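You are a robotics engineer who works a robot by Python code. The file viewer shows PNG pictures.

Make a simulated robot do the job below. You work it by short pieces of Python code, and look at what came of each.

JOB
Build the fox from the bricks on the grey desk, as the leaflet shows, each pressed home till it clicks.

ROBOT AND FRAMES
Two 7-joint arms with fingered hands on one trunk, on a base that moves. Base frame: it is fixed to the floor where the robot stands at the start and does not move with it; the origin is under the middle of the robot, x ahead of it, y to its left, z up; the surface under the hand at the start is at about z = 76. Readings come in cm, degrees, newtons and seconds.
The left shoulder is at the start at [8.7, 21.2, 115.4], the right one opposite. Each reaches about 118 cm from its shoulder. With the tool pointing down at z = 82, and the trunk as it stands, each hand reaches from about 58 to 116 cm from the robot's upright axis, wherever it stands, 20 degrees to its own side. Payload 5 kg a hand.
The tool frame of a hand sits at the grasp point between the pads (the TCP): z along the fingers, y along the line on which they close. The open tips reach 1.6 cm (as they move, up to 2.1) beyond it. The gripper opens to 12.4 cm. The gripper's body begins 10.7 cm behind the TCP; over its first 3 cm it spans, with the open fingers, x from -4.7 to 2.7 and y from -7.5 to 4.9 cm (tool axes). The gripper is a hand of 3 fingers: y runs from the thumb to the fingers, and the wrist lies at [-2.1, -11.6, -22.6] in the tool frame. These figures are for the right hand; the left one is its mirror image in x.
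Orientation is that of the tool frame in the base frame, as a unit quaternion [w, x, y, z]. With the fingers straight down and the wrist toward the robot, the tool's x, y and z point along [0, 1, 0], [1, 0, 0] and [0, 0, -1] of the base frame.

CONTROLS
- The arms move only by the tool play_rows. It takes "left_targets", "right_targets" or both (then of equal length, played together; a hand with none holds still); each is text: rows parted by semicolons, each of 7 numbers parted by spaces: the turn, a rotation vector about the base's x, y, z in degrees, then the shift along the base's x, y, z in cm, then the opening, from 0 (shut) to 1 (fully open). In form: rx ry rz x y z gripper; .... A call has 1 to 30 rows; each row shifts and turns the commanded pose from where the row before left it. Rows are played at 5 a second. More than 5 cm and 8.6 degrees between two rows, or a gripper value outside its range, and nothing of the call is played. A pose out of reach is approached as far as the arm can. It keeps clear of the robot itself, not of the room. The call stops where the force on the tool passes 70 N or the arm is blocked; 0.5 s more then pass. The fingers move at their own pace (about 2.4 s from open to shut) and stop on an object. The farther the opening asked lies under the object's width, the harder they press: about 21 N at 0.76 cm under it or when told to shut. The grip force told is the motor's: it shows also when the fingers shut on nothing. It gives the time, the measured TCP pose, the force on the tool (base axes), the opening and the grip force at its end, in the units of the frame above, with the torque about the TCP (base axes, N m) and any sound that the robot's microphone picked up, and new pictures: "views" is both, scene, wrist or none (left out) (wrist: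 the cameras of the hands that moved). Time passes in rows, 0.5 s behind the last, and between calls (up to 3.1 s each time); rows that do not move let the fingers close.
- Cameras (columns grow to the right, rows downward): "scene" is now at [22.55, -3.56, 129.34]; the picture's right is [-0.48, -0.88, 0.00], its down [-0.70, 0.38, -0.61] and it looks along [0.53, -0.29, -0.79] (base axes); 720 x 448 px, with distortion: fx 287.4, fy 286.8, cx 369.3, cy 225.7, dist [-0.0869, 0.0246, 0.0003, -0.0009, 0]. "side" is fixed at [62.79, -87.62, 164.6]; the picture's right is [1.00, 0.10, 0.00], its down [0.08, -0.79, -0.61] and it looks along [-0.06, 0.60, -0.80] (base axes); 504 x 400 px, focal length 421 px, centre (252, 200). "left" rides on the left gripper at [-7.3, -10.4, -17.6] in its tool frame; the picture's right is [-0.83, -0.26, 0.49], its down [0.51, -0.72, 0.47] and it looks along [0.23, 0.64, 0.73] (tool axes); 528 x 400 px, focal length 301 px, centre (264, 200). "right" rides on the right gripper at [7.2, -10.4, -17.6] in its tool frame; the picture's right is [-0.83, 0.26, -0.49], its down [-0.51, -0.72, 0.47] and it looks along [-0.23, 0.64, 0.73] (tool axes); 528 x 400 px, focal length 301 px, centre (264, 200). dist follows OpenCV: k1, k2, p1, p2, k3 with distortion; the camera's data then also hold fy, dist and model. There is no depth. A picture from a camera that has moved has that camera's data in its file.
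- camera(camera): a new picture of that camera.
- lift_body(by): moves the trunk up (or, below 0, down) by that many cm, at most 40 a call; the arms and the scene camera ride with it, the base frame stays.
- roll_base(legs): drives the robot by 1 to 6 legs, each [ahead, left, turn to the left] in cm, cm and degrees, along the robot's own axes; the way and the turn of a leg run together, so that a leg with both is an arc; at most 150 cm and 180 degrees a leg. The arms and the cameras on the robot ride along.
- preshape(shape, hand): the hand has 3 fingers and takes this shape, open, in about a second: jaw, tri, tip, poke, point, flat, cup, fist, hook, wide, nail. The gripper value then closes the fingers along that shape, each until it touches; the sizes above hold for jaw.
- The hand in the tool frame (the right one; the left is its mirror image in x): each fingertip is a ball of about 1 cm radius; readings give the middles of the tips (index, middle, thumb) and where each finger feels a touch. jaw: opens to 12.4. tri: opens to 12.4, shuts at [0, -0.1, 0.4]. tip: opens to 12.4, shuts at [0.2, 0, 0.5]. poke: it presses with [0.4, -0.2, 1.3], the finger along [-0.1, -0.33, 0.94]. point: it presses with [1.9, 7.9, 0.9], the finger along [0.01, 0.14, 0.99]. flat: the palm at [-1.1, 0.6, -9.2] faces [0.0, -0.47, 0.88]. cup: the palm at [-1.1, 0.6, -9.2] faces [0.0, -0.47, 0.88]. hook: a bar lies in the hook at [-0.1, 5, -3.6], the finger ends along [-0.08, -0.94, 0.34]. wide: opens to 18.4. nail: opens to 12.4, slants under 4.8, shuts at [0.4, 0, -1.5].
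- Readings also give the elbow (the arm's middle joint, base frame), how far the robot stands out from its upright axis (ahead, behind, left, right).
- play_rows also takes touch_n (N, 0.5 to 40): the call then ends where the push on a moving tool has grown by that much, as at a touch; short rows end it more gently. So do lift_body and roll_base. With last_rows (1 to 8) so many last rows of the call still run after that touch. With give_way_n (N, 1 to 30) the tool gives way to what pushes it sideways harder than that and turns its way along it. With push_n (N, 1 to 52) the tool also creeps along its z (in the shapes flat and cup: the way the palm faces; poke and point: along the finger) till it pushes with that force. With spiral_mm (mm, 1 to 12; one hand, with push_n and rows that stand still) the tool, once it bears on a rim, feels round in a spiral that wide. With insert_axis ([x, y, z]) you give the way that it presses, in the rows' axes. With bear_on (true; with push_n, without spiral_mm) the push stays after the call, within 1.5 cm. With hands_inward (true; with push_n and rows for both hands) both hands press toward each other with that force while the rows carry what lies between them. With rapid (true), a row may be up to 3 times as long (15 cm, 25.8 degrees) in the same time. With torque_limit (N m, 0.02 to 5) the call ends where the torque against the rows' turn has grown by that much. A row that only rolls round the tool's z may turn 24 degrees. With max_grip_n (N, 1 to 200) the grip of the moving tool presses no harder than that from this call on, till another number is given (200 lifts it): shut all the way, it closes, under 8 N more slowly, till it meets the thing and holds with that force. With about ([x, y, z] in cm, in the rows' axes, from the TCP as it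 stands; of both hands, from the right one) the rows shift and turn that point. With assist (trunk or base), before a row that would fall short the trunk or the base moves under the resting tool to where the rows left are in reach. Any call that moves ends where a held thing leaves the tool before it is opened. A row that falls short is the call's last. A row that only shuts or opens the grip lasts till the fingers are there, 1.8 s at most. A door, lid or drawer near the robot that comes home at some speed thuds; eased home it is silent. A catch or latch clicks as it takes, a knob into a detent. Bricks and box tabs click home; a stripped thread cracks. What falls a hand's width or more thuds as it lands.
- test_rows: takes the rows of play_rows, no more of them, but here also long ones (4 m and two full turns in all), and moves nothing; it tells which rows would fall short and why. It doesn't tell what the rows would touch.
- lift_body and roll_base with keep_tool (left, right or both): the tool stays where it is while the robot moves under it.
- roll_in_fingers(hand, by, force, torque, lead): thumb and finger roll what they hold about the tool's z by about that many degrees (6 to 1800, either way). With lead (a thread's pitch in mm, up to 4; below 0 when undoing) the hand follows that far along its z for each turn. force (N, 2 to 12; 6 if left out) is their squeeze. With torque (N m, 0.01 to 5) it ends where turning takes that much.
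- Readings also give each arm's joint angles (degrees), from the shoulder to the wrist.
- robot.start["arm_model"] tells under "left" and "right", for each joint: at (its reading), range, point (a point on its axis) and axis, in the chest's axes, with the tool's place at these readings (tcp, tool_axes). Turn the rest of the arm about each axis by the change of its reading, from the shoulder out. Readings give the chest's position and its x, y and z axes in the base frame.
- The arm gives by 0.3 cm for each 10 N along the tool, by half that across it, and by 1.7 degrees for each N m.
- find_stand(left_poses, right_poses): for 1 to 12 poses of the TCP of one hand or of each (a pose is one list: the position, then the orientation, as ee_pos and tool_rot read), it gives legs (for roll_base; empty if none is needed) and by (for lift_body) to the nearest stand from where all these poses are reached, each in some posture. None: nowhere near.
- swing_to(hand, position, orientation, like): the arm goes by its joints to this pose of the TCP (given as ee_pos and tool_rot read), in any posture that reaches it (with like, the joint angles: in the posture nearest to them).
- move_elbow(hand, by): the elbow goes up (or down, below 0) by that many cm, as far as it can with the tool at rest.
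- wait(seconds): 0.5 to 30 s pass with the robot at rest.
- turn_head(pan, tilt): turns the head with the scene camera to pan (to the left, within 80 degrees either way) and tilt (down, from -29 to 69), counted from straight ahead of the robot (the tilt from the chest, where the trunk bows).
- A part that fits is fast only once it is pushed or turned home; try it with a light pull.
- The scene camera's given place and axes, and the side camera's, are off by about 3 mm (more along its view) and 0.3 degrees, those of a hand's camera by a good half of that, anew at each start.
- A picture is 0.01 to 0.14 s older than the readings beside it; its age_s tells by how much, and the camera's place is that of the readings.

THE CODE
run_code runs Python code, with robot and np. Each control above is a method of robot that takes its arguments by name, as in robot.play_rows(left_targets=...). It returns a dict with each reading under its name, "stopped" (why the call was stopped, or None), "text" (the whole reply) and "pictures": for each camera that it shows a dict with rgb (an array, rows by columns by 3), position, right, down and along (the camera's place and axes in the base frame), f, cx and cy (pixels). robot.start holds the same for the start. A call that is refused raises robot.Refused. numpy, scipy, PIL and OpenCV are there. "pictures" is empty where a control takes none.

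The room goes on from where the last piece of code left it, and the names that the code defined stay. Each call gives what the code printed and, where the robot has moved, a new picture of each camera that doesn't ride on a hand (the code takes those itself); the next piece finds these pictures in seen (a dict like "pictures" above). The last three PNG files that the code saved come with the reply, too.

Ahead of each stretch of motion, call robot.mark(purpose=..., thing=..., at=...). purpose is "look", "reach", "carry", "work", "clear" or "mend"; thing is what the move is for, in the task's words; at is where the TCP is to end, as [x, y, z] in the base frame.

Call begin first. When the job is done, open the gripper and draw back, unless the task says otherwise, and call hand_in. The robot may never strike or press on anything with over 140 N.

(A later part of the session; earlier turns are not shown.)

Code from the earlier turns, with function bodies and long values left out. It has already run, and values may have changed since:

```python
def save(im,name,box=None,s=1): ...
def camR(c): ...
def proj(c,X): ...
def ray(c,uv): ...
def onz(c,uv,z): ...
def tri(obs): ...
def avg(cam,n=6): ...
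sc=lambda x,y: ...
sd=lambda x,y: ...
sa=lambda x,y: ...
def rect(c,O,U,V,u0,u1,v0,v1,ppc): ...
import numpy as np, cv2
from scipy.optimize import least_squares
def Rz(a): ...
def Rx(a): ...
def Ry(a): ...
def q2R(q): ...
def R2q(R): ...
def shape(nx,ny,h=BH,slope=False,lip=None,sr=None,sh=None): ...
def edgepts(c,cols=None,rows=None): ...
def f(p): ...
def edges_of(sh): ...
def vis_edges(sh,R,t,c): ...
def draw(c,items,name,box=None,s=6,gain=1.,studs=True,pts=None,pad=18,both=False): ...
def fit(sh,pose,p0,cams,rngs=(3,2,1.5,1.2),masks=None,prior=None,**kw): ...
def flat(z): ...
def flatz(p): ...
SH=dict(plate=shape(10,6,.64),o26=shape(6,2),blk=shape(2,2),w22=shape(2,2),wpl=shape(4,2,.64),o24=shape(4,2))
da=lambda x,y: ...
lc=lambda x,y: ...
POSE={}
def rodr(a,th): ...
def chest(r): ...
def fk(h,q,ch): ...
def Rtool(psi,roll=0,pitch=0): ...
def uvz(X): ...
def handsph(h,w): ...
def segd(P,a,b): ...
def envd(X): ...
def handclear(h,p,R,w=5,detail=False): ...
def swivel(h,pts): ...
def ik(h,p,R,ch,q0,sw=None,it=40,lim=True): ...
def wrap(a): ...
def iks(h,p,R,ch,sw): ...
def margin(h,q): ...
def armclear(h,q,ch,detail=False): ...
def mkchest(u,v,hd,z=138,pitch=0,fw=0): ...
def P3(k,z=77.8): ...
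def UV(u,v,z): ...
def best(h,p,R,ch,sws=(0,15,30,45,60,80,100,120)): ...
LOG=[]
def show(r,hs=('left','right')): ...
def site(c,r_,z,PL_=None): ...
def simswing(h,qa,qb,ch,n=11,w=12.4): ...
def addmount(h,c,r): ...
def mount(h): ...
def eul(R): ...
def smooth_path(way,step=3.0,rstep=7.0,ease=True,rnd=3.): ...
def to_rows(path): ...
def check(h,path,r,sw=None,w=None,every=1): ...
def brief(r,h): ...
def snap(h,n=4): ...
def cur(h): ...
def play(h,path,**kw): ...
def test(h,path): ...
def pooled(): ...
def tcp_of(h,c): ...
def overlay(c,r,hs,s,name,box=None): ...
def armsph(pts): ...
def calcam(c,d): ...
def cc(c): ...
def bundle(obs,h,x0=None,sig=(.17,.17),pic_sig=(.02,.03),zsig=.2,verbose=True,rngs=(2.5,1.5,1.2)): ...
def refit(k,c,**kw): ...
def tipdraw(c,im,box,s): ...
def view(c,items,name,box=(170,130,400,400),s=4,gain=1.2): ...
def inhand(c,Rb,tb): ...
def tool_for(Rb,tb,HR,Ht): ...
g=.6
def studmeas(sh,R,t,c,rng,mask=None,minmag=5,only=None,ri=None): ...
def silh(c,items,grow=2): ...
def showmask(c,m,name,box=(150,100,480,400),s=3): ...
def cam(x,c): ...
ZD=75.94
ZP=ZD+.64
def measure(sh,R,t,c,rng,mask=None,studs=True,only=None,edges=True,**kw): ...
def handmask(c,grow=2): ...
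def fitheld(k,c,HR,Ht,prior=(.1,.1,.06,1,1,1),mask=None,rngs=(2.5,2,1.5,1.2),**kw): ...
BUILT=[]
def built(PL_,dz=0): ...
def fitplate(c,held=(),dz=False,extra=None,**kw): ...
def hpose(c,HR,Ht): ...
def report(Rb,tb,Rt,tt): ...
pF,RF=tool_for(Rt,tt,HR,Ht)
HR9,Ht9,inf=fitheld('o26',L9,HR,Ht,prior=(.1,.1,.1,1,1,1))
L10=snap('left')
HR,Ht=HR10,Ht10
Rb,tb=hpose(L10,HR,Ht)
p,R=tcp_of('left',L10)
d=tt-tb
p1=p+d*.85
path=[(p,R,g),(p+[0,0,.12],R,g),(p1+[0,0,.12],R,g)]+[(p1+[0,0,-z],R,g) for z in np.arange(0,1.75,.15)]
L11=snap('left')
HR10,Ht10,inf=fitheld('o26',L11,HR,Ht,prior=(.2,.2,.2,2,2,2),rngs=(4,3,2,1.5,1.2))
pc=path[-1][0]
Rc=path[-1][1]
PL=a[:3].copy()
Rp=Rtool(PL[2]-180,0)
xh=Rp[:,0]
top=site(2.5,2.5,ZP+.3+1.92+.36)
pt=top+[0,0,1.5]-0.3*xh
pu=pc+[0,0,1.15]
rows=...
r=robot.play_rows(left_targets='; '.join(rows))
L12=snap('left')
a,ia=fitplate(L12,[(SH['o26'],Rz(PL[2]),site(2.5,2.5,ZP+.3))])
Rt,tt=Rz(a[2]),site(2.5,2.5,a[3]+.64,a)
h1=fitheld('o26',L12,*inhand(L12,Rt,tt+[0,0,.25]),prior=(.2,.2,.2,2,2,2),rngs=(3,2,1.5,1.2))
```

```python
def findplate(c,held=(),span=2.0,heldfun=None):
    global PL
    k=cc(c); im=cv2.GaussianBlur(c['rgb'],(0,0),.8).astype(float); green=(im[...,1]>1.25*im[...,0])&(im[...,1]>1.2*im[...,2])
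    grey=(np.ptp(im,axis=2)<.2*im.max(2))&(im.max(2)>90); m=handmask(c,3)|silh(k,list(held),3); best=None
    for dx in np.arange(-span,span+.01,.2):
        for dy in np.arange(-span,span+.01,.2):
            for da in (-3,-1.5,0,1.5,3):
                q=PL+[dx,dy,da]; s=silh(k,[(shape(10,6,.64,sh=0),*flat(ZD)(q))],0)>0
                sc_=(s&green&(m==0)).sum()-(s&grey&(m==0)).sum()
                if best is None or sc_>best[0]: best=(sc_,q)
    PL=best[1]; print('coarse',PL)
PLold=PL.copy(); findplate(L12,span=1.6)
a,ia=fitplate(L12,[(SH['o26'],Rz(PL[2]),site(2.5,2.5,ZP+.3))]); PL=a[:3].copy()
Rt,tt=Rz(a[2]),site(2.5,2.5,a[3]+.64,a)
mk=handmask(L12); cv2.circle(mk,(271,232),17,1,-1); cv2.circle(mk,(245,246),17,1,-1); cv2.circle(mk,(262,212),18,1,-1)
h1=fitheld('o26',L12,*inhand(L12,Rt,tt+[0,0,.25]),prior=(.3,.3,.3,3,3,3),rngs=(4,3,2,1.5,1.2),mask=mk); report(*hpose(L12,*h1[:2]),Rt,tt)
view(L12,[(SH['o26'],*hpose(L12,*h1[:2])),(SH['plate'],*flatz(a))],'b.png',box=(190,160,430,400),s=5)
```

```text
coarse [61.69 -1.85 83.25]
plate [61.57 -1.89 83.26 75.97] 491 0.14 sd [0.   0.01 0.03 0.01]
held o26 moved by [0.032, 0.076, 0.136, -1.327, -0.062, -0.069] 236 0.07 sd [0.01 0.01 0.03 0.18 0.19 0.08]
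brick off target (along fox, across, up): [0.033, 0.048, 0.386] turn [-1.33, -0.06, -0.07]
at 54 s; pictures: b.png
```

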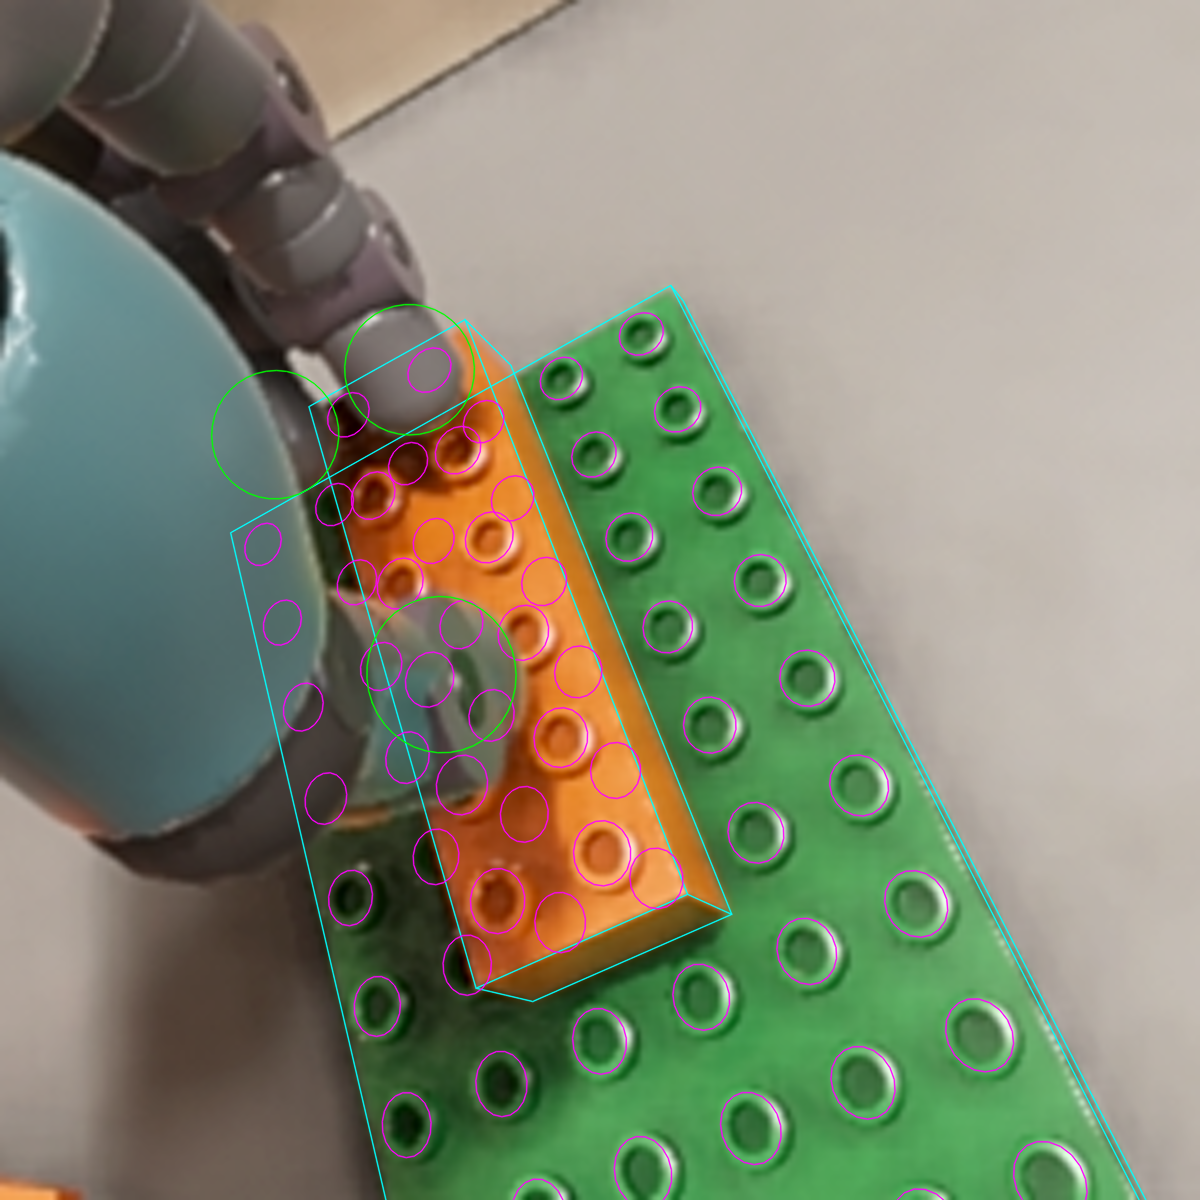

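```python
p,R=tcp_of('left',L12); Rp=Rtool(PL[2]-180,0); xh=Rp[:,0]
pt=site(2.5,2.5,a[3]+.64+.38+1.92+.36+1.5)-0.25*xh; print(pt-p)
robot.mark(purpose='work',thing='orange 2x6 brick',at=(pt-[0,0,.4]).round(1).tolist())
r=play('left',[(p,R,.22),((p+pt)/2+[0,0,.25],Rp,.22),(pt+[0,0,.35],Rp,.22),(pt+[0,0,.1],Rp,.22)])
r=robot.play_rows(left_targets='; '.join(['0 0 0 0 0 0 0.22']*8),push_n=45); brief(r,'left')
L13=snap('left'); print(tcp_of('left',L13)[0]-pt)
a,ia=fitplate(L13,[(SH['o26'],Rz(PL[2]),site(2.5,2.5,ZP+.3))]); PL=a[:3].copy()
Rt,tt=Rz(a[2]),site(2.5,2.5,a[3]+.64,a)
mk=handmask(L13); cv2.circle(mk,(271,232),17,1,-1); cv2.circle(mk,(245,246),17,1,-1); cv2.circle(mk,(262,212),18,1,-1)
h1=fitheld('o26',L13,*inhand(L13,Rt,tt+[0,0,.15]),prior=(.3,.3,.3,3,3,3),rngs=(4,3,2,1.5,1.2),mask=mk); report(*hpose(L13,*h1[:2]),Rt,tt)
view(L13,[(SH['o26'],Rt,tt)],'b.png',box=(190,160,430,400),s=5)
```

```text
[ 0.    0.82 -0.62]
t 55.4 stopped None | p [60.91 -5.23 80.91] eul [-97.   0.   0.] F [0.3, 0.8, 2.4] T [0.0, -0.04, -0.02] w 2.76 gf 0.0
   q [  83.3   72.5 -113.8  111.1  110.5  -30.9  -68.6] sw 67 tips [[-0.94, 2.29, 0.59], [1.47, 2.29, 0.52], [0.01, -2.64, 0.32]] hand 6.0 10 leaflet arm 23.4 0 leaflet
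   >> left_touch: [[-1.17, 2.34, 1.63], [1.11, 2.02, 1.56], [-0.54, -2.84, 1.62]]
   >> left joints allow a turn about the tool's z of: [180.0, -10.0]
t 57.6 stopped None | p [61.12 -5.29 80.65] eul [-96.77   0.12  -0.11] F [-1.2, 4.8, 44.1] T [-0.26, 0.21, -0.05] w 2.58 gf 0.1
   q [  82.3   72.1 -113.2  110.5  110.8  -30.6  -69.2] sw 67 tips [[-0.81, 2.16, 0.49], [1.59, 2.27, 0.54], [0.14, -2.63, 0.35]] hand 6.0 6 leaflet arm 23.3 0 leaflet
   >> left_mean force: [-1.53, 3.0, 36.49]
   >> left_touch: [[-1.12, 2.17, 1.58], [1.11, 1.96, 1.61], [0.25, -2.95, 1.58]]
   >> right_mean force: [-0.19, -0.07, 0.08]
   >> left joints allow a turn about the tool's z of: [180.0, -10.0]
   >> heard: click
[-0.   -0.23 -0.28]
plate [61.52 -1.92 83.34 75.83] 513 0.15 sd [0.   0.01 0.03 0.01]
held o26 moved by [0.042, 0.036, -0.063, 0.781, -0.034, -0.087] 201 0.06 sd [0.01 0.01 0.05 0.2  0.26 0.1 ]
brick off target (along fox, across, up): [0.043, 0.052, 0.087] turn [0.78, -0.03, -0.09]
at 58 s; pictures: scene, side, b.png
```

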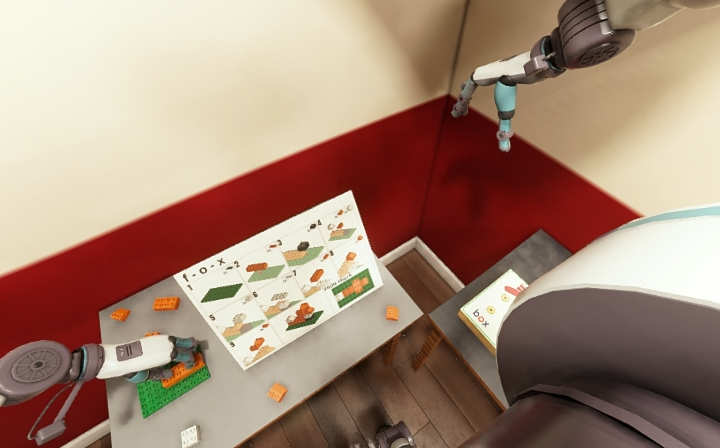

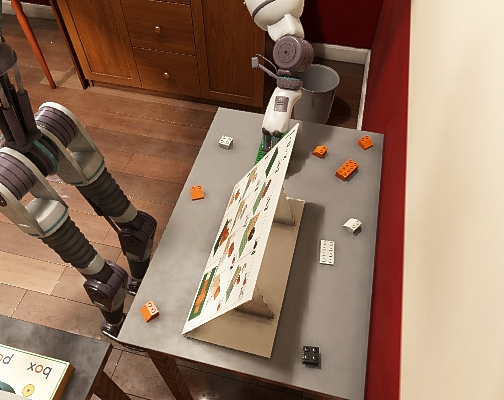

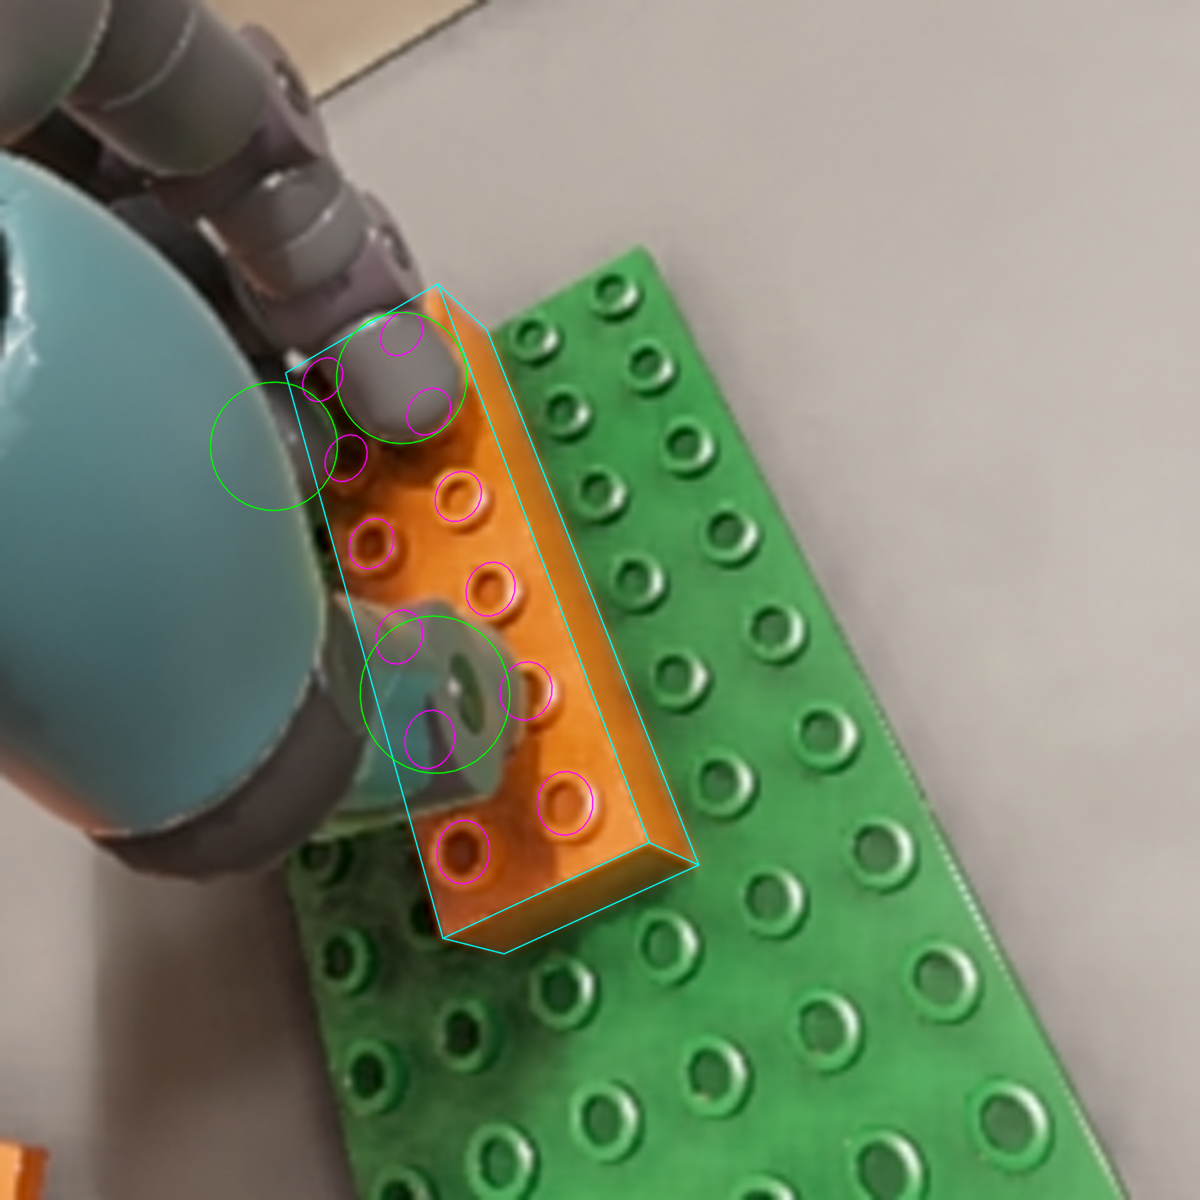

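```python
BUILT.append(('o26',2.5,2.5,0,0)); ZD=75.9; ZP=ZD+.64
r=robot.wait(seconds=.5) if False else None
p,R=cur('left'); print(p,eul(R))
psi=POSE['blk'][2]-90; ro=-4; Rg=Rtool(psi,ro); xh=Rtool(psi)[:,0]
tg=P3('blk',81.2)-0.3*xh
way=[(p,R,.22),(p+[0,0,3],R,.25),(UV(70,4,85),Rtool(-98,0),.4),(UV(79.8,-1,84.5),Rtool(-98,-3),.42),(UV(80,-38,83),Rtool(-96,-4),.42),(tg,Rg,.42)]
path=smooth_path(way,step=3.5); check('left',path,LOG[-1],sw=72); test('left',path)
```

```text
[60.95 -5.27 80.49] [-96.69   0.09  -0.22]
0 [61.1  3.3 80.5] [-97.   0.  -0.] g0.22 True [ 69  73 -98 111 106 -35 -67] sw72 hand 6.0 10 leaflet arm 23.4 0 leaflet
1 [61.1  3.3 81. ] [-97.   0.  -0.] g0.23 True [ 70  74 -98 111 106 -35 -66] sw72 hand 6.0 10 leaflet arm 23.5 0 leaflet
2 [61.8  3.4 82.1] [-97.   0.  -0.] g0.25 True [  74   74 -101  111  107  -36  -66] sw72 hand 6.0 10 leaflet arm 23.5 0 leaflet
3 [63.6  3.5 83.4] [-97.   0.  -0.] g0.29 True [  78   73 -104  110  110  -37  -68] sw72 hand 6.3 10 leaflet arm 23.4 0 leaflet
4 [66.3  3.7 84.4] [-97.   0.  -0.] g0.34 True [  83   71 -106  107  114  -38  -70] sw72 hand 7.1 6 leaflet arm 21.1 0 wall
5 [69.7  3.3 84.7] [-98.  -0.  -0.] g0.38 True [  85   68 -108  102  118  -40  -72] sw72 hand 8.2 6 leaflet arm 17.6 0 wall
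6 [72.8  2.4 84.8] [-98.  -1.  -0.] g0.40 True [  87   64 -108   97  121  -42  -74] sw72 hand 9.4 6 leaflet arm 14.3 0 wall
7 [75.8  1.  84.7] [-98.  -2.  -0.] g0.41 True [  88   60 -109   93  124  -43  -75] sw72 hand 7.4 0 wall arm 11.1 0 wall
8 [78.2 -1.1 84.5] [-98.  -3.  -0.] g0.42 True [  88   56 -109   89  126  -44  -74] sw72 hand 4.7 0 wall arm 8.4 0 wall
9 [79.5 -3.7 84.4] [-98.  -3.  -0.] g0.42 True [  89   53 -110   87  126  -44  -73] sw72 hand 3.3 0 wall arm 6.9 0 wall
10 [79.8 -6.8 84.3] [-98.  -3.  -0.] g0.42 True [  89   50 -110   86  126  -42  -70] sw72 hand 2.9 0 wall arm 6.4 0 wall
11 [ 79.9 -10.3  84.1] [-97.  -3.  -0.] g0.42 True [  90   47 -111   87  125  -40  -67] sw72 hand 2.8 0 wall arm 6.2 0 wall
12 [ 79.9 -13.6  84. ] [-97.  -3.  -0.] g0.42 True [  90   44 -112   87  124  -38  -64] sw72 hand 2.8 0 wall arm 6.0 0 wall
13 [ 79.9 -17.   83.9] [-97.  -3.  -0.] g0.42 True [  91   41 -113   86  123  -37  -61] sw72 hand 2.8 0 wall arm 5.8 0 wall
14 [ 79.9 -20.5  83.7] [-97.  -4.  -0.] g0.42 True [  91   38 -113   86  122  -35  -58] sw72 hand 2.8 0 wall arm 5.6 0 wall
15 [ 79.9 -23.8  83.6] [-97.  -4.  -0.] g0.42 True [  91   35 -114   85  121  -34  -55] sw72 hand 2.8 0 wall arm 5.4 0 wall
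16 [ 79.9 -27.1  83.4] [-97.  -4.  -0.] g0.42 True [  91   31 -114   83  121  -33  -52] sw72 hand 2.7 0 wall arm 5.3 0 wall
17 [ 80.  -30.6  83.3] [-96.  -4.  -0.] g0.42 True [  91   28 -114   82  120  -32  -50] sw72 hand 2.7 0 wall arm 5.1 0 wall
18 [ 80.  -34.   83.2] [-96.  -4.  -0.] g0.42 True [  91   24 -115   80  120  -31  -47] sw72 hand 2.7 0 wall arm 5.0 0 wall
19 [ 80.  -37.3  82.9] [-96.  -4.  -0.] g0.42 True [  91   21 -115   77  120  -31  -45] sw72 hand 2.8 9 leaflet arm 5.0 0 wall
20 [ 79.9 -40.8  82.5] [-94.  -4.  -0.] g0.42 True [  91   17 -115   75  119  -30  -41] sw72 hand 2.5 9 leaflet arm 5.2 0 wall
21 [ 79.9 -44.1  82. ] [-93.  -4.   0.] g0.42 True [  90   14 -116   72  117  -28  -37] sw72 hand 2.2 9 leaflet arm 5.5 0 wall
22 [ 79.8 -46.7  81.6] [-91.  -4.   0.] g0.42 True [  90   11 -116   70  116  -27  -34] sw72 hand 1.9 9 leaflet arm 5.8 0 wall
23 [ 79.8 -48.4  81.3] [-90.  -4.   0.] g0.42 True [  89    9 -116   68  115  -27  -32] sw72 hand 1.7 9 leaflet arm 5.9 2 leaflet
24 [ 79.8 -49.   81.2] [-90.  -4.   0.] g0.42 True [  89    8 -116   68  115  -27  -32] sw72 hand 1.7 9 leaflet arm 5.8 2 leaflet
every row is in reach
left fingertips at the last pose, as now bent (base frame): [[71.3, -61.7, 79.1], [73.7, -61.8, 78.9], [72.2, -56.9, 79.2]]
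at 58 s; pictures: scene, side
```

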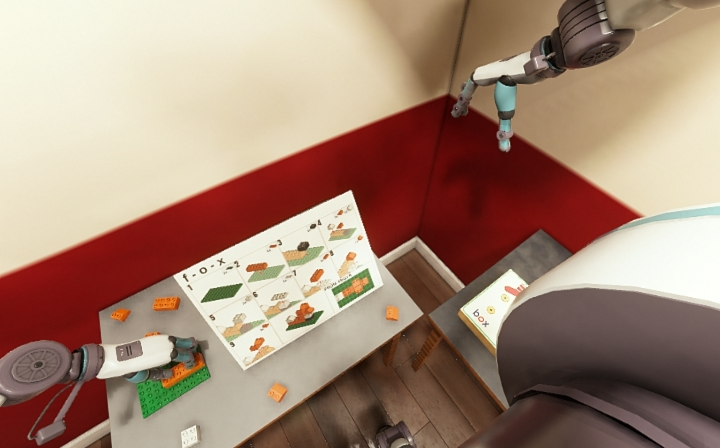

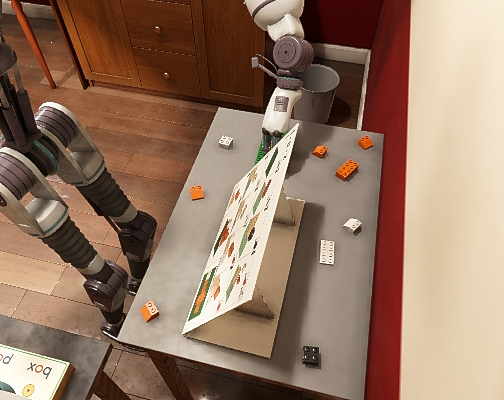

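```python
robot.mark(purpose='reach',thing='black 2x2 brick',at=P3('blk',78).round(1).tolist())
way=[(p,R,.22),(p+[0,0,3.5],R,.25),(UV(70,4,86),Rtool(-98,0),.4),(UV(79.6,-1,85.5),Rtool(-98,-3),.42),(UV(79.7,-14,85),Rtool(-97,-4),.42)]
path=smooth_path(way,step=3.5); r=play('left',path)
L14=snap('left'); p,R=tcp_of('left',L14); print(p,path[-1][0],eul(R))
its=[]
for k in ('wpl','blk'):
    try: q_=refit(k,L14,masks=[handmask(L14)])
    except Exception as e: q_=POSE[k]
    its.append((SH[k],*flat(ZD)(q_)))
view(L14,its,'b.png',box=(0,0,528,400),s=2.5)
```

```text
t 60.9 stopped None | p [ 77.01 -24.92  83.35] eul [-97.24  -4.03   0.2 ] F [-0.4, 0.0, 0.7] T [-0.01, -0.01, 0.0] w 4.94 gf 0.1
   q [  87.1   44.5 -107.8   86.5  120.   -40.3  -61.4] sw 75 tips [[-0.91, 3.59, 0.5], [1.66, 3.59, 0.47], [-0.03, -3.57, 0.4]] hand 2.7 0 wall arm 5.8 0 wall
   >> left joints allow a turn about the tool's z of: [140.0, -20.0]
[ 76.93 -24.79  83.28] [ 76.95 -25.02  85.  ] [-97.17  -4.03   0.28]
wpl [ 76.06 -34.8   87.12] was [ 76.06 -34.65  87.05] 110 0.27 [0.01 0.01 0.27]
blk [ 72.54 -59.44  -0.08] was [ 72.47 -59.66  -0.17] 38 0.2 [0.03 0.04 1.38]
at 61 s; pictures: scene, side, b.png
```

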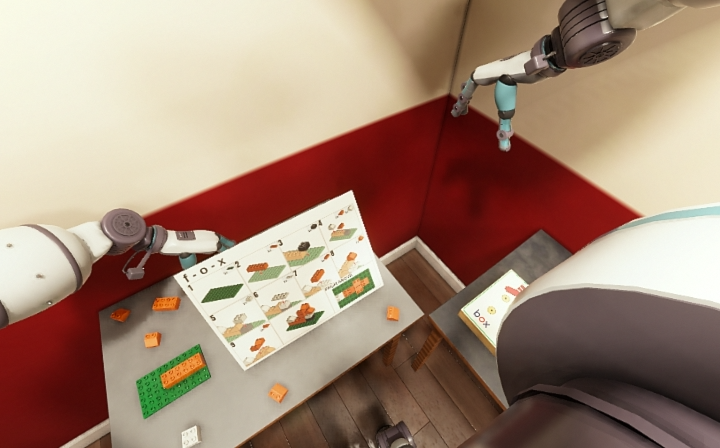

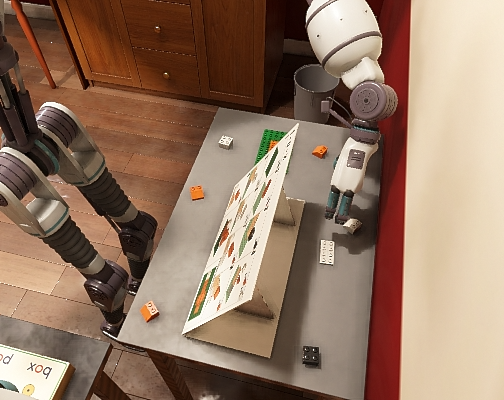

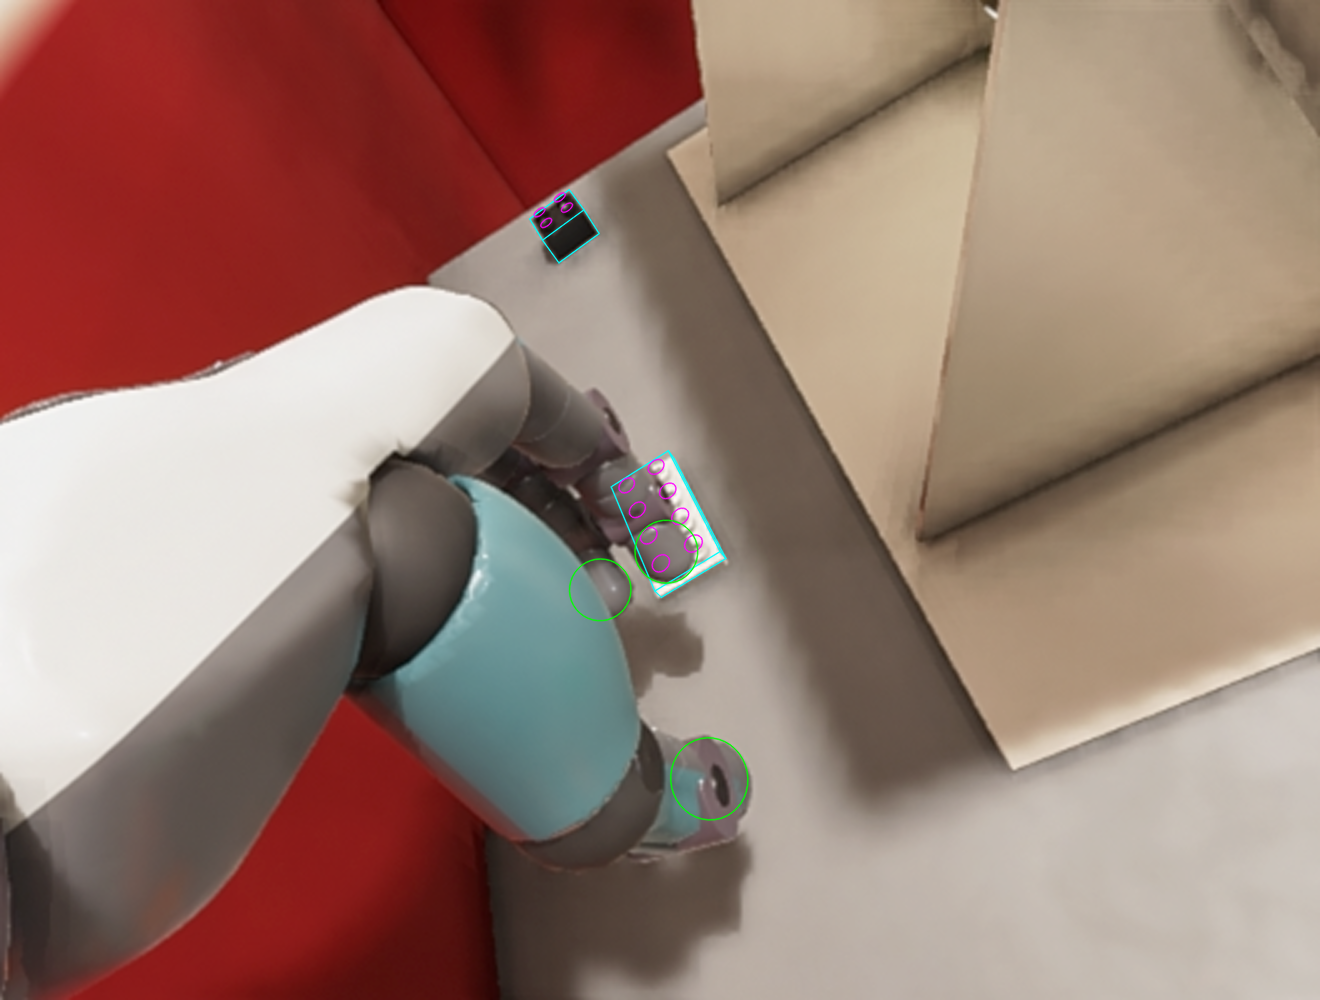

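```python
POSE['blk']=np.array([72.5,-59.6,-.1])
psi=POSE['blk'][2]-90; ro=-6; Rg=Rtool(psi,ro); xh=Rtool(psi)[:,0]
tg=P3('blk',80.8)-0.3*xh
way=[(p,R,.42),(UV(79.7,-40,82.5),Rtool(-94,-5),.42),(tg,Rg,.42)]
path=smooth_path(way,step=3.5); check('left',path,LOG[-1],sw=82,every=3)
r=play('left',path)
L15=snap('left'); p,R=tcp_of('left',L15); print(p,path[-1][0],eul(R))
def handmask(c,grow=2,fingers=False,_h=handmask):
    m=_h(c,grow)
    if fingers:
        h=c['hand']; p,R=tcp_of(h,c); k=cc(c); tips=np.array(c['read'][h+'_fingertips'])
        for t_ in tips[:2] if fingers is True else tips[:1]:
            b=np.array([t_[0],t_[1]+1.6,-4.])
            for s in np.linspace(0,1,10):
                X=R@(t_+(b-t_)*s)+p; d=(X-k['position'])@k['along']; u=proj(k,X)[0]; cv2.circle(m,(int(u[0]),int(u[1])),int((1+.3*s)*k['f']/d+grow),1,-1)
    return m
q_=refit('blk',L15,masks=[handmask(L15,fingers=True)])
view(L15,[(SH['blk'],*flat(ZD)(q_))],'b.png',box=(220,200,340,340),s=8,gain=1.6)
```

```text
0 [ 79.6 -13.8  83.3] [-97.  -4.   0.] g0.42 True [ 81  46 -98  87 113 -44 -58] sw82 hand 2.8 0 wall arm 6.2 0 wall
3 [ 79.7 -19.1  83.1] [-97.  -4.   0.] g0.42 True [  82   41 -100   86  111  -42  -53] sw82 hand 2.8 0 wall arm 5.9 0 wall
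6 [ 79.7 -29.6  82.8] [-95.  -5.   0.] g0.42 True [  84   31 -103   83  108  -38  -43] sw82 hand 2.7 9 leaflet arm 5.5 0 wall
9 [ 79.7 -40.2  82.3] [-94.  -5.   0.] g0.42 True [  85   20 -105   76  107  -35  -36] sw82 hand 2.5 9 leaflet arm 5.3 3 leaflet
12 [ 79.8 -48.3  80.9] [-90.  -6.  -0.] g0.42 True [  84   10 -107   67  107  -33  -31] sw82 hand 2.4 9 leaflet arm 4.4 3 leaflet
13 [ 79.8 -48.9  80.8] [-90.  -6.   0.] g0.42 True [  84   10 -107   66  107  -33  -30] sw82 hand 2.4 9 leaflet arm 4.3 3 leaflet
t 63.9 stopped None | p [ 72.23 -59.65  80.77] eul [-90.    -5.96   0.  ] F [0.1, 0.0, -1.1] T [0.0, 0.01, 0.01] w 4.97 gf 0.1
   q [  87.2    8.3 -113.1   66.1  115.2  -29.8  -33.2] sw 75 tips [[-0.91, 3.59, 0.5], [1.66, 3.59, 0.47], [-0.03, -3.57, 0.4]] hand 2.4 9 leaflet arm 5.3 0 wall
   >> left joints allow a turn about the tool's z of: [60.0, -10.0]
[ 72.24 -59.59  80.8 ] [ 72.2 -59.6  80.8] [-90.05  -5.88   0.  ]
blk [ 72.41 -59.57  -0.03] was [ 72.5 -59.6  -0.1] 98 0.16 [0.01 0.01 0.33]
at 64 s; pictures: scene, side, b.png
```

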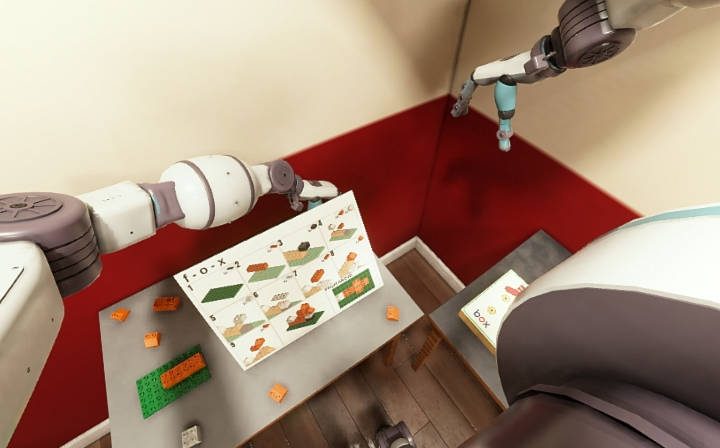

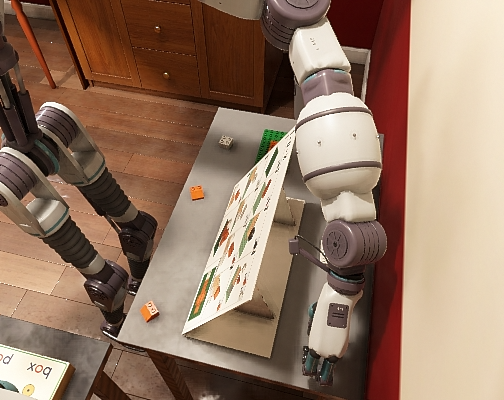

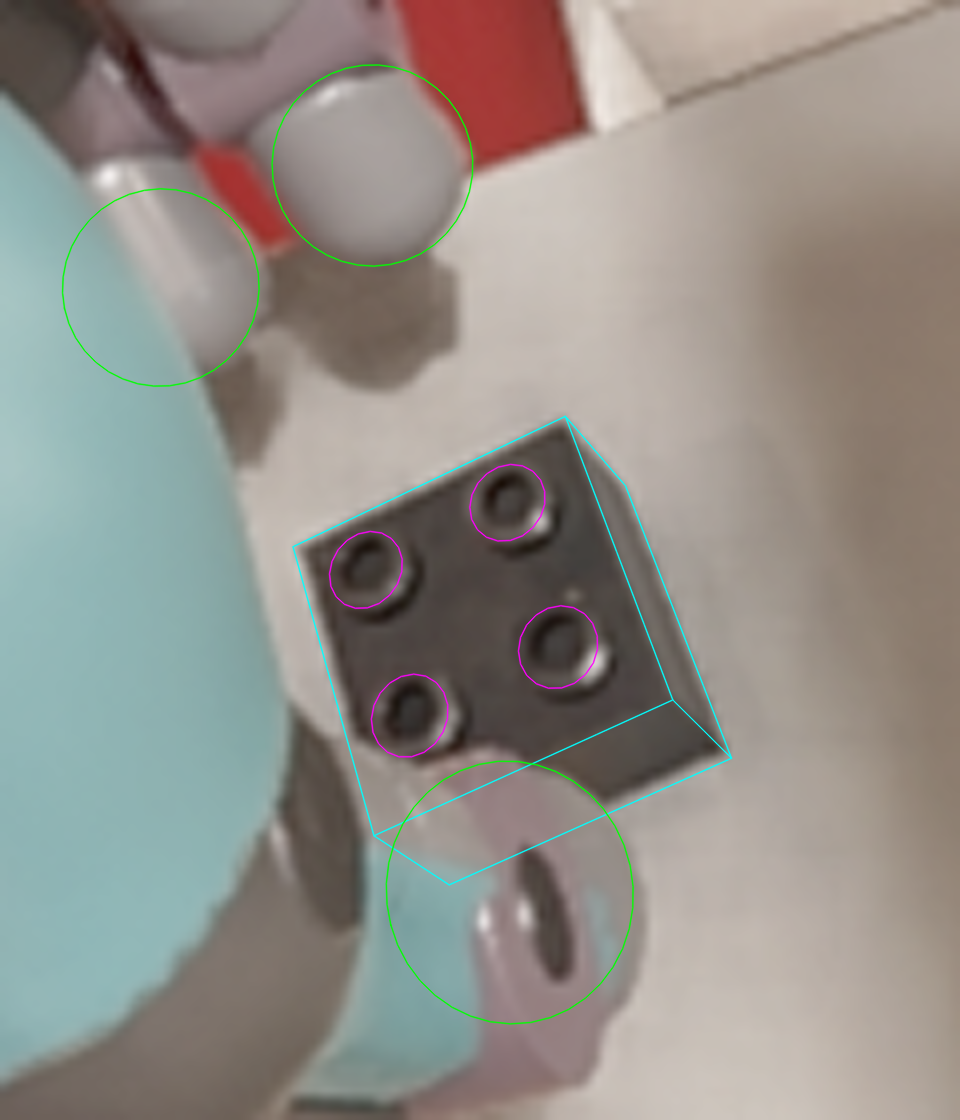

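```python
POSE['blk']=q_; psi=q_[2]-90; Rg=Rtool(psi,ro); xh=Rtool(psi)[:,0]
tg=P3('blk',ZD+2.08)-0.29*xh
path=smooth_path([(p,R,.42),(tg,Rg,.40)],step=1.2,rnd=2); g=.12
path+=[(tg,Rg,g),(tg,Rg,g)]
r=play('left',path)
L16=snap('left'); p,R=tcp_of('left',L16); print(p,tg,eul(R))
q_=refit('blk',L16,masks=[handmask(L16)]); HR,Ht=inhand(L16,*flat(ZD)(q_)); print(Ht)
fitheld('blk',L16,HR,Ht,prior=(.2,.2,.2,2,2,2))
view(L16,[(SH['blk'],*flat(ZD)(q_))],'b.png',box=(210,190,330,330),s=8,gain=1.6)
```

```text
t 66.7 stopped None | p [ 72.21 -59.63  78.11] eul [-90.11  -5.96  -0.01] F [0.2, 0.5, 0.4] T [0.0, 0.0, -0.02] w 2.41 gf 21.3
   q [  84.7    7.5 -112.8   63.3  115.8  -29.3  -35.9] sw 76 tips [[-0.95, 2.09, 0.49], [1.48, 2.2, 0.48], [-0.01, -2.53, 0.42]] hand 3.3 0 wall arm 3.5 3 leaflet
   >> left_mean force: [0.08, -0.06, 0.35]
   >> left_touch: [[-0.96, 1.55, 0.48], [1.46, 1.51, 0.48], [-0.04, -1.7, 0.35]]
   >> right_mean force: [-0.54, 0.14, 0.18]
   >> left joints allow a turn about the tool's z of: [50.0, -10.0]
[ 72.14 -59.65  77.99] [ 72.12 -59.57  77.98] [-90.04  -5.91  -0.05]
blk [ 72.4 -59.5  -0.1] was [ 72.41 -59.57  -0.03] 79 0.17 [0.01 0.01 0.32]
[ 0.48 -0.15  2.05]
held blk moved by [0.047, -0.126, -0.219, 0.042, 0.565, -0.02] 76 0.1 sd [0.02 0.07 0.11 0.76 0.31 0.31]
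at 67 s; pictures: scene, side, b.png
```

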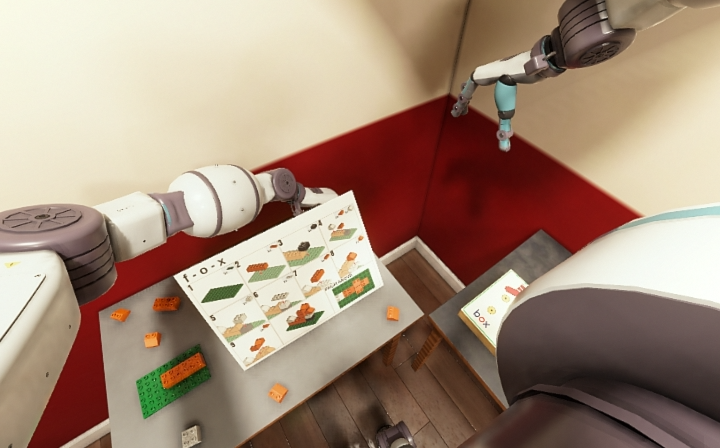

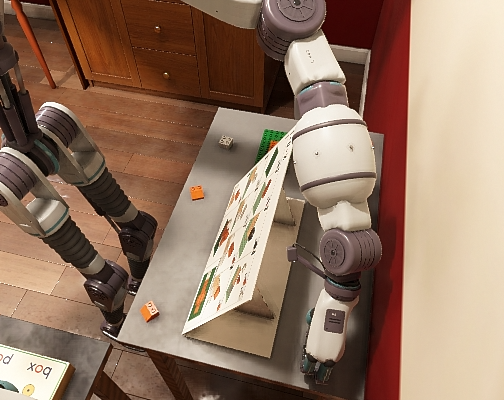

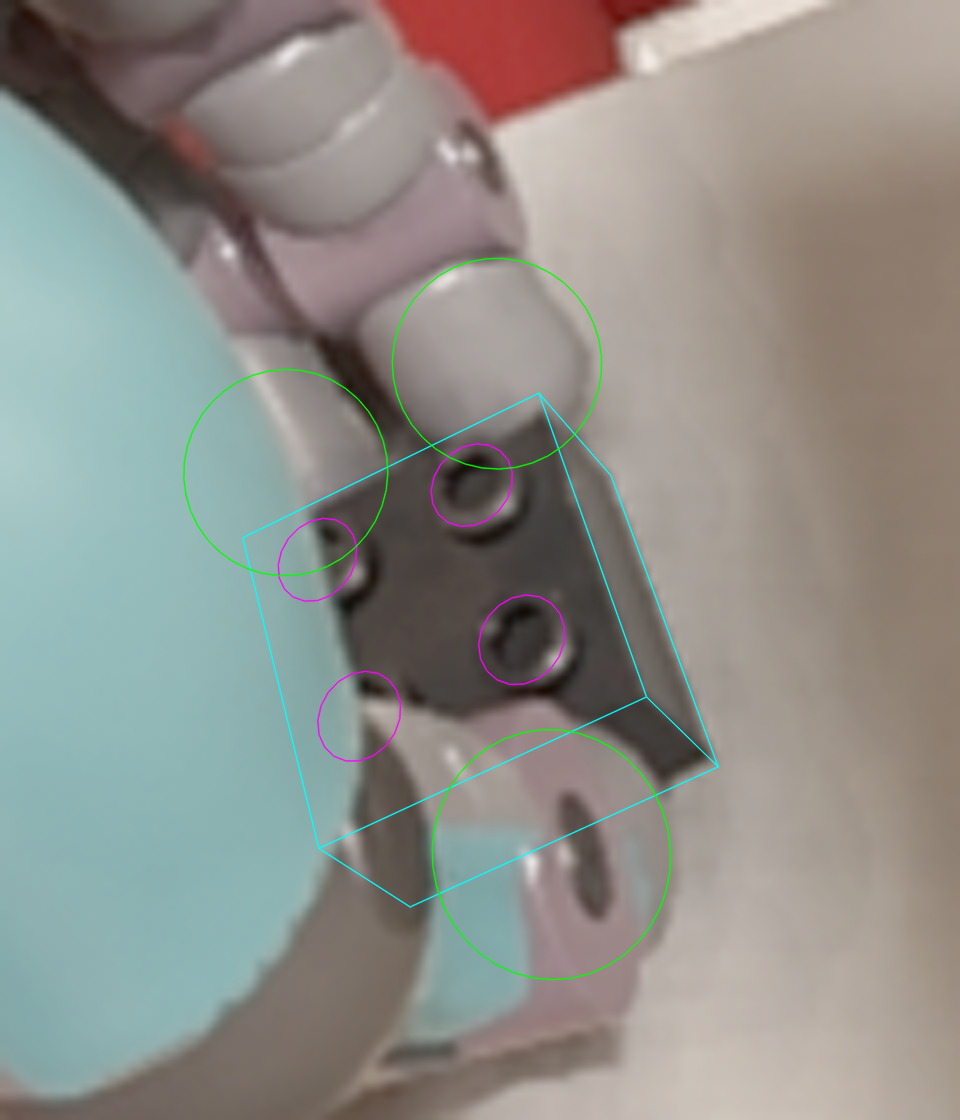

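```python
# the brick's own x is to run along the fox: held with tool y = brick -y; placed with tool y = PL-90
Rt,tt=Rz(PL[2]),site(6.5,2.5,ZP); pF,RF=tool_for(Rt,tt,HR,Ht); print(pF,eul(RF))
robot.mark(purpose='carry',thing='black 2x2 brick',at=pF.round(1).tolist())
way=[(p,R,g),(p+[0,0,2.5],R,g),(UV(79.7,-40,82.5),Rtool(-94,-5),g),(UV(79.4,-3,84.5),Rtool(-96,-5),g),(UV(70,8,86),Rtool(-55,-6),g),(pF+[0,0,5.5],RF,g),(pF+[0,0,4.2],RF,g)]
path=smooth_path(way,step=4,rstep=8); check('left',path,LOG[-1],sw=78,every=2); print(len(path)); test('left',path)
```

```text
[62.01  0.98 78.63] [-6.59 -5.91 -0.05]
0 [ 79.8 -49.   78. ] [-90.  -6.  -0.] g0.12 True [  84    8 -111   63  114  -30  -35] sw78 hand 3.4 0 wall arm 3.1 3 leaflet
2 [ 79.8 -47.7  79.6] [-91.  -6.  -0.] g0.12 True [  85   10 -111   67  112  -31  -34] sw78 hand 2.8 9 leaflet arm 4.2 3 leaflet
4 [ 79.7 -41.6  82. ] [-93.  -5.  -0.] g0.12 True [  87   18 -110   74  111  -32  -36] sw78 hand 2.5 9 leaflet arm 5.3 0 wall
6 [ 79.6 -33.8  82.8] [-94.  -5.   0.] g0.12 True [  87   26 -109   80  112  -34  -41] sw78 hand 2.6 9 leaflet arm 5.3 0 wall
8 [ 79.6 -26.   83.3] [-95.  -5.   0.] g0.12 True [  87   34 -107   84  113  -36  -47] sw78 hand 2.7 9 leaflet arm 5.6 0 wall
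10 [ 79.5 -18.   83.7] [-95.  -5.   0.] g0.12 True [  86   42 -105   87  115  -40  -54] sw78 hand 3.0 0 wall arm 6.0 0 wall
12 [ 79.5 -10.2  84.1] [-96.  -5.   0.] g0.12 True [  84   49 -103   87  118  -44  -61] sw78 hand 2.9 0 wall arm 6.4 0 wall
14 [78.6 -3.2 84.6] [-92.  -5.  -0.] g0.12 True [  82   56 -100   89  118  -45  -63] sw78 hand 4.5 0 wall arm 8.3 0 wall
16 [75.4  1.6 85.1] [-79.  -5.  -0.] g0.12 True [ 77  65 -95  98 110 -38 -49] sw78 hand 10.4 0 wall arm 14.2 0 wall
18 [71.9  5.8 85.7] [-63.  -6.  -0.] g0.12 True [ 67  74 -86 106  95 -32 -27] sw78 hand 11.9 13 desk arm 21.0 0 wall
20 [68.6  8.2 85.7] [-47.  -6.  -0.] g0.12 True [ 46  79 -68 114  72 -29   3] sw78 hand 11.9 13 desk arm 27.2 0 wall
22 [65.7  8.8 85.1] [-31.  -6.  -0.] g0.12 True [ 23  80 -47 121  43 -32  40] sw78 hand 11.3 13 desk arm 28.2 0 desk
24 [63.   9.3 84.4] [-16.  -6.  -0.] g0.12 True [  6  80 -35 126  22 -41  67] sw78 hand 10.6 13 desk arm 27.4 0 desk
26 [61.4  9.6 83.2] [-7. -6. -0.] g0.12 True [  3  78 -34 128  14 -47  80] sw78 hand 9.5 13 desk arm 26.2 0 desk
27 [61.3  9.7 82.8] [-7. -6. -0.] g0.12 True [  3  78 -35 128  13 -47  81] sw78 hand 9.1 13 desk arm 25.8 0 desk
28
every row is in reach
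left fingertips at the last pose, as now bent (base frame): [[64.0, -0.2, 82.5], [64.3, 2.2, 82.2], [59.5, 1.2, 82.5]]
at 67 s; pictures: scene, side
```

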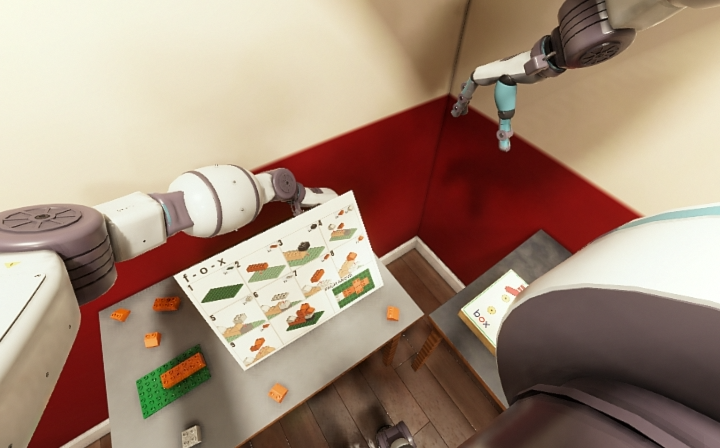

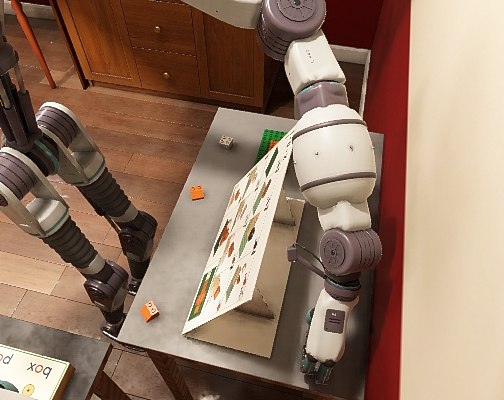

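```python
way[-1]=(pF+[0,0,3.0],RF,g)
path=smooth_path(way,step=4,rstep=8); r=play('left',path)
L17=snap('left'); p,R=tcp_of('left',L17); print(p,path[-1][0],eul(R))
def fitmodel(c,held=(),fingers=True,rngs=(3,2,1.5,1.2),zprior=.06,show=True,skipnames=()):
    """plate and what is built on it, as one rigid thing; each part is masked by what lies nearer"""
    k=cc(c); base=handmask(c,3,fingers=fingers)|silh(k,list(held),3); x=np.r_[PL,ZD]; x0=x.copy()
    def parts(x): return [(SH['plate'],Rz(x[2]),np.r_[x[:2],x[3]])]+[(SH[n],Rz(x[2]+a_),site(c_,r_,x[3]+.64+z,x)) for n,c_,r_,z,a_ in BUILT]
    def hidden(X,i,its):
        for j,(sh,R,t) in enumerate(its):
            if j==i: continue
            o=R.T@(X-t); d=R.T@(k['position']-X); d/=np.linalg.norm(d); t0,t1=.0,1e9
            for V,N in sh['F']:
                top=N[2]>.99; off=(o-V[0])@N-(0.42 if top and o[2]<sh['h']+.3 and j>0 and abs(o[0])<50 and (abs(o[0])>sh['a']+.05 or abs(o[1])>sh['b']+.05) else 0)-(.12 if abs(N[2])<.9 else -.03)
                dn=d@N
                if abs(dn)<1e-9:
                    if off>0: t0=2e9
                elif dn<0: t0=max(t0,-off/dn)
                else: t1=min(t1,-off/dn)
            if t0<t1: return True
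        return False
    for rng in rngs:
        its=parts(x); A=[]
        for i,(sh,R,t) in enumerate(its):
            if i and BUILT[i-1][0] in skipnames: continue
            mm=measure(sh,R,t,k,rng,base,skip=(None if i==0 else (lambda a,b:a[2]<.01 and b[2]<.01)))
            mm=[m for m in mm if not hidden(R@m[0]+t,i,its)]
            if mm: A.append((i,*[np.array([m[j] for m in mm]) for j in range(4)]))
        def f(x):
            its=parts(x); return np.concatenate([((proj(k,X@its[i][1].T+its[i][2])-U)*N).sum(1)*w for i,X,U,N,w in A])
        def g_(x):
            r=f(x); s_=.15*rng+.1; return np.r_[np.sign(r)*s_*np.sqrt(np.log1p((r/s_)**2)),(x-x0)/np.array([1,1,3,zprior])*.4]
        s=least_squares(g_,x,x_scale='jac'); x=s.x
    sd=np.sqrt(np.diag(np.linalg.pinv(s.jac.T@s.jac)))*.4
    if show: print('model',x,[(i,len(X)) for i,X,*_ in A],'med %.2f'%np.median(abs(f(x))),'sd',sd)
    return x,parts(x),np.vstack([a_[2] for a_ in A])
HRb,Htb=HR.copy(),Ht.copy()
HR,Ht,inf=fitheld('blk',L17,HRb,Htb,prior=(.1,.1,.04,1,1,1))
a,its,pts=fitmodel(L17,[(SH['blk'],*hpose(L17,HR,Ht))]); PL=a[:3].copy()
Rt,tt=Rz(a[2]),site(6.5,2.5,a[3]+.64,a); report(*hpose(L17,HR,Ht),Rt,tt)
box=(190,170,420,400); im=draw(cc(L17),its[1:]+[(SH['blk'],*hpose(L17,HR,Ht))],'b.png',box,5,1.3,pts=pts)
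```

```text
t 72.5 stopped None | p [62.02  0.91 81.68] eul [-6.65 -6.08 -0.11] F [-1.5, -0.1, -0.6] T [0.04, 0.03, -0.01] w 2.42 gf 21.0
   q [  69.3   81.8 -107.2  127.     5.4  -44.5   98.4] sw 64 tips [[-0.95, 2.09, 0.49], [1.48, 2.02, 0.46], [-0.08, -2.46, 0.22]] hand 7.9 13 desk arm 25.6 0 desk
   >> left_touch: [[-0.98, 1.45, 0.39], [1.48, 1.38, 0.6], [-0.09, -1.66, 0.38]]
   >> left joints allow a turn about the tool's z of: [30.0, -110.0]
[62.11  0.83 81.61] [62.01  0.98 81.63] [-6.55 -6.3  -0.09]
held blk moved by [-0.095, 0.051, -0.01, -0.072, 2.465, 0.876] 71 0.15 sd [0.01 0.03 0.04 0.77 0.35 0.34]
model [61.61 -1.95 83.54 75.75] [(0, 549), (1, 270)] med 0.14 sd [0.   0.   0.02 0.01]
brick off target (along fox, across, up): [-0.281, 0.016, 3.119] turn [-0.1, 2.86, 0.72]
at 73 s; pictures: scene, side, b.png
```

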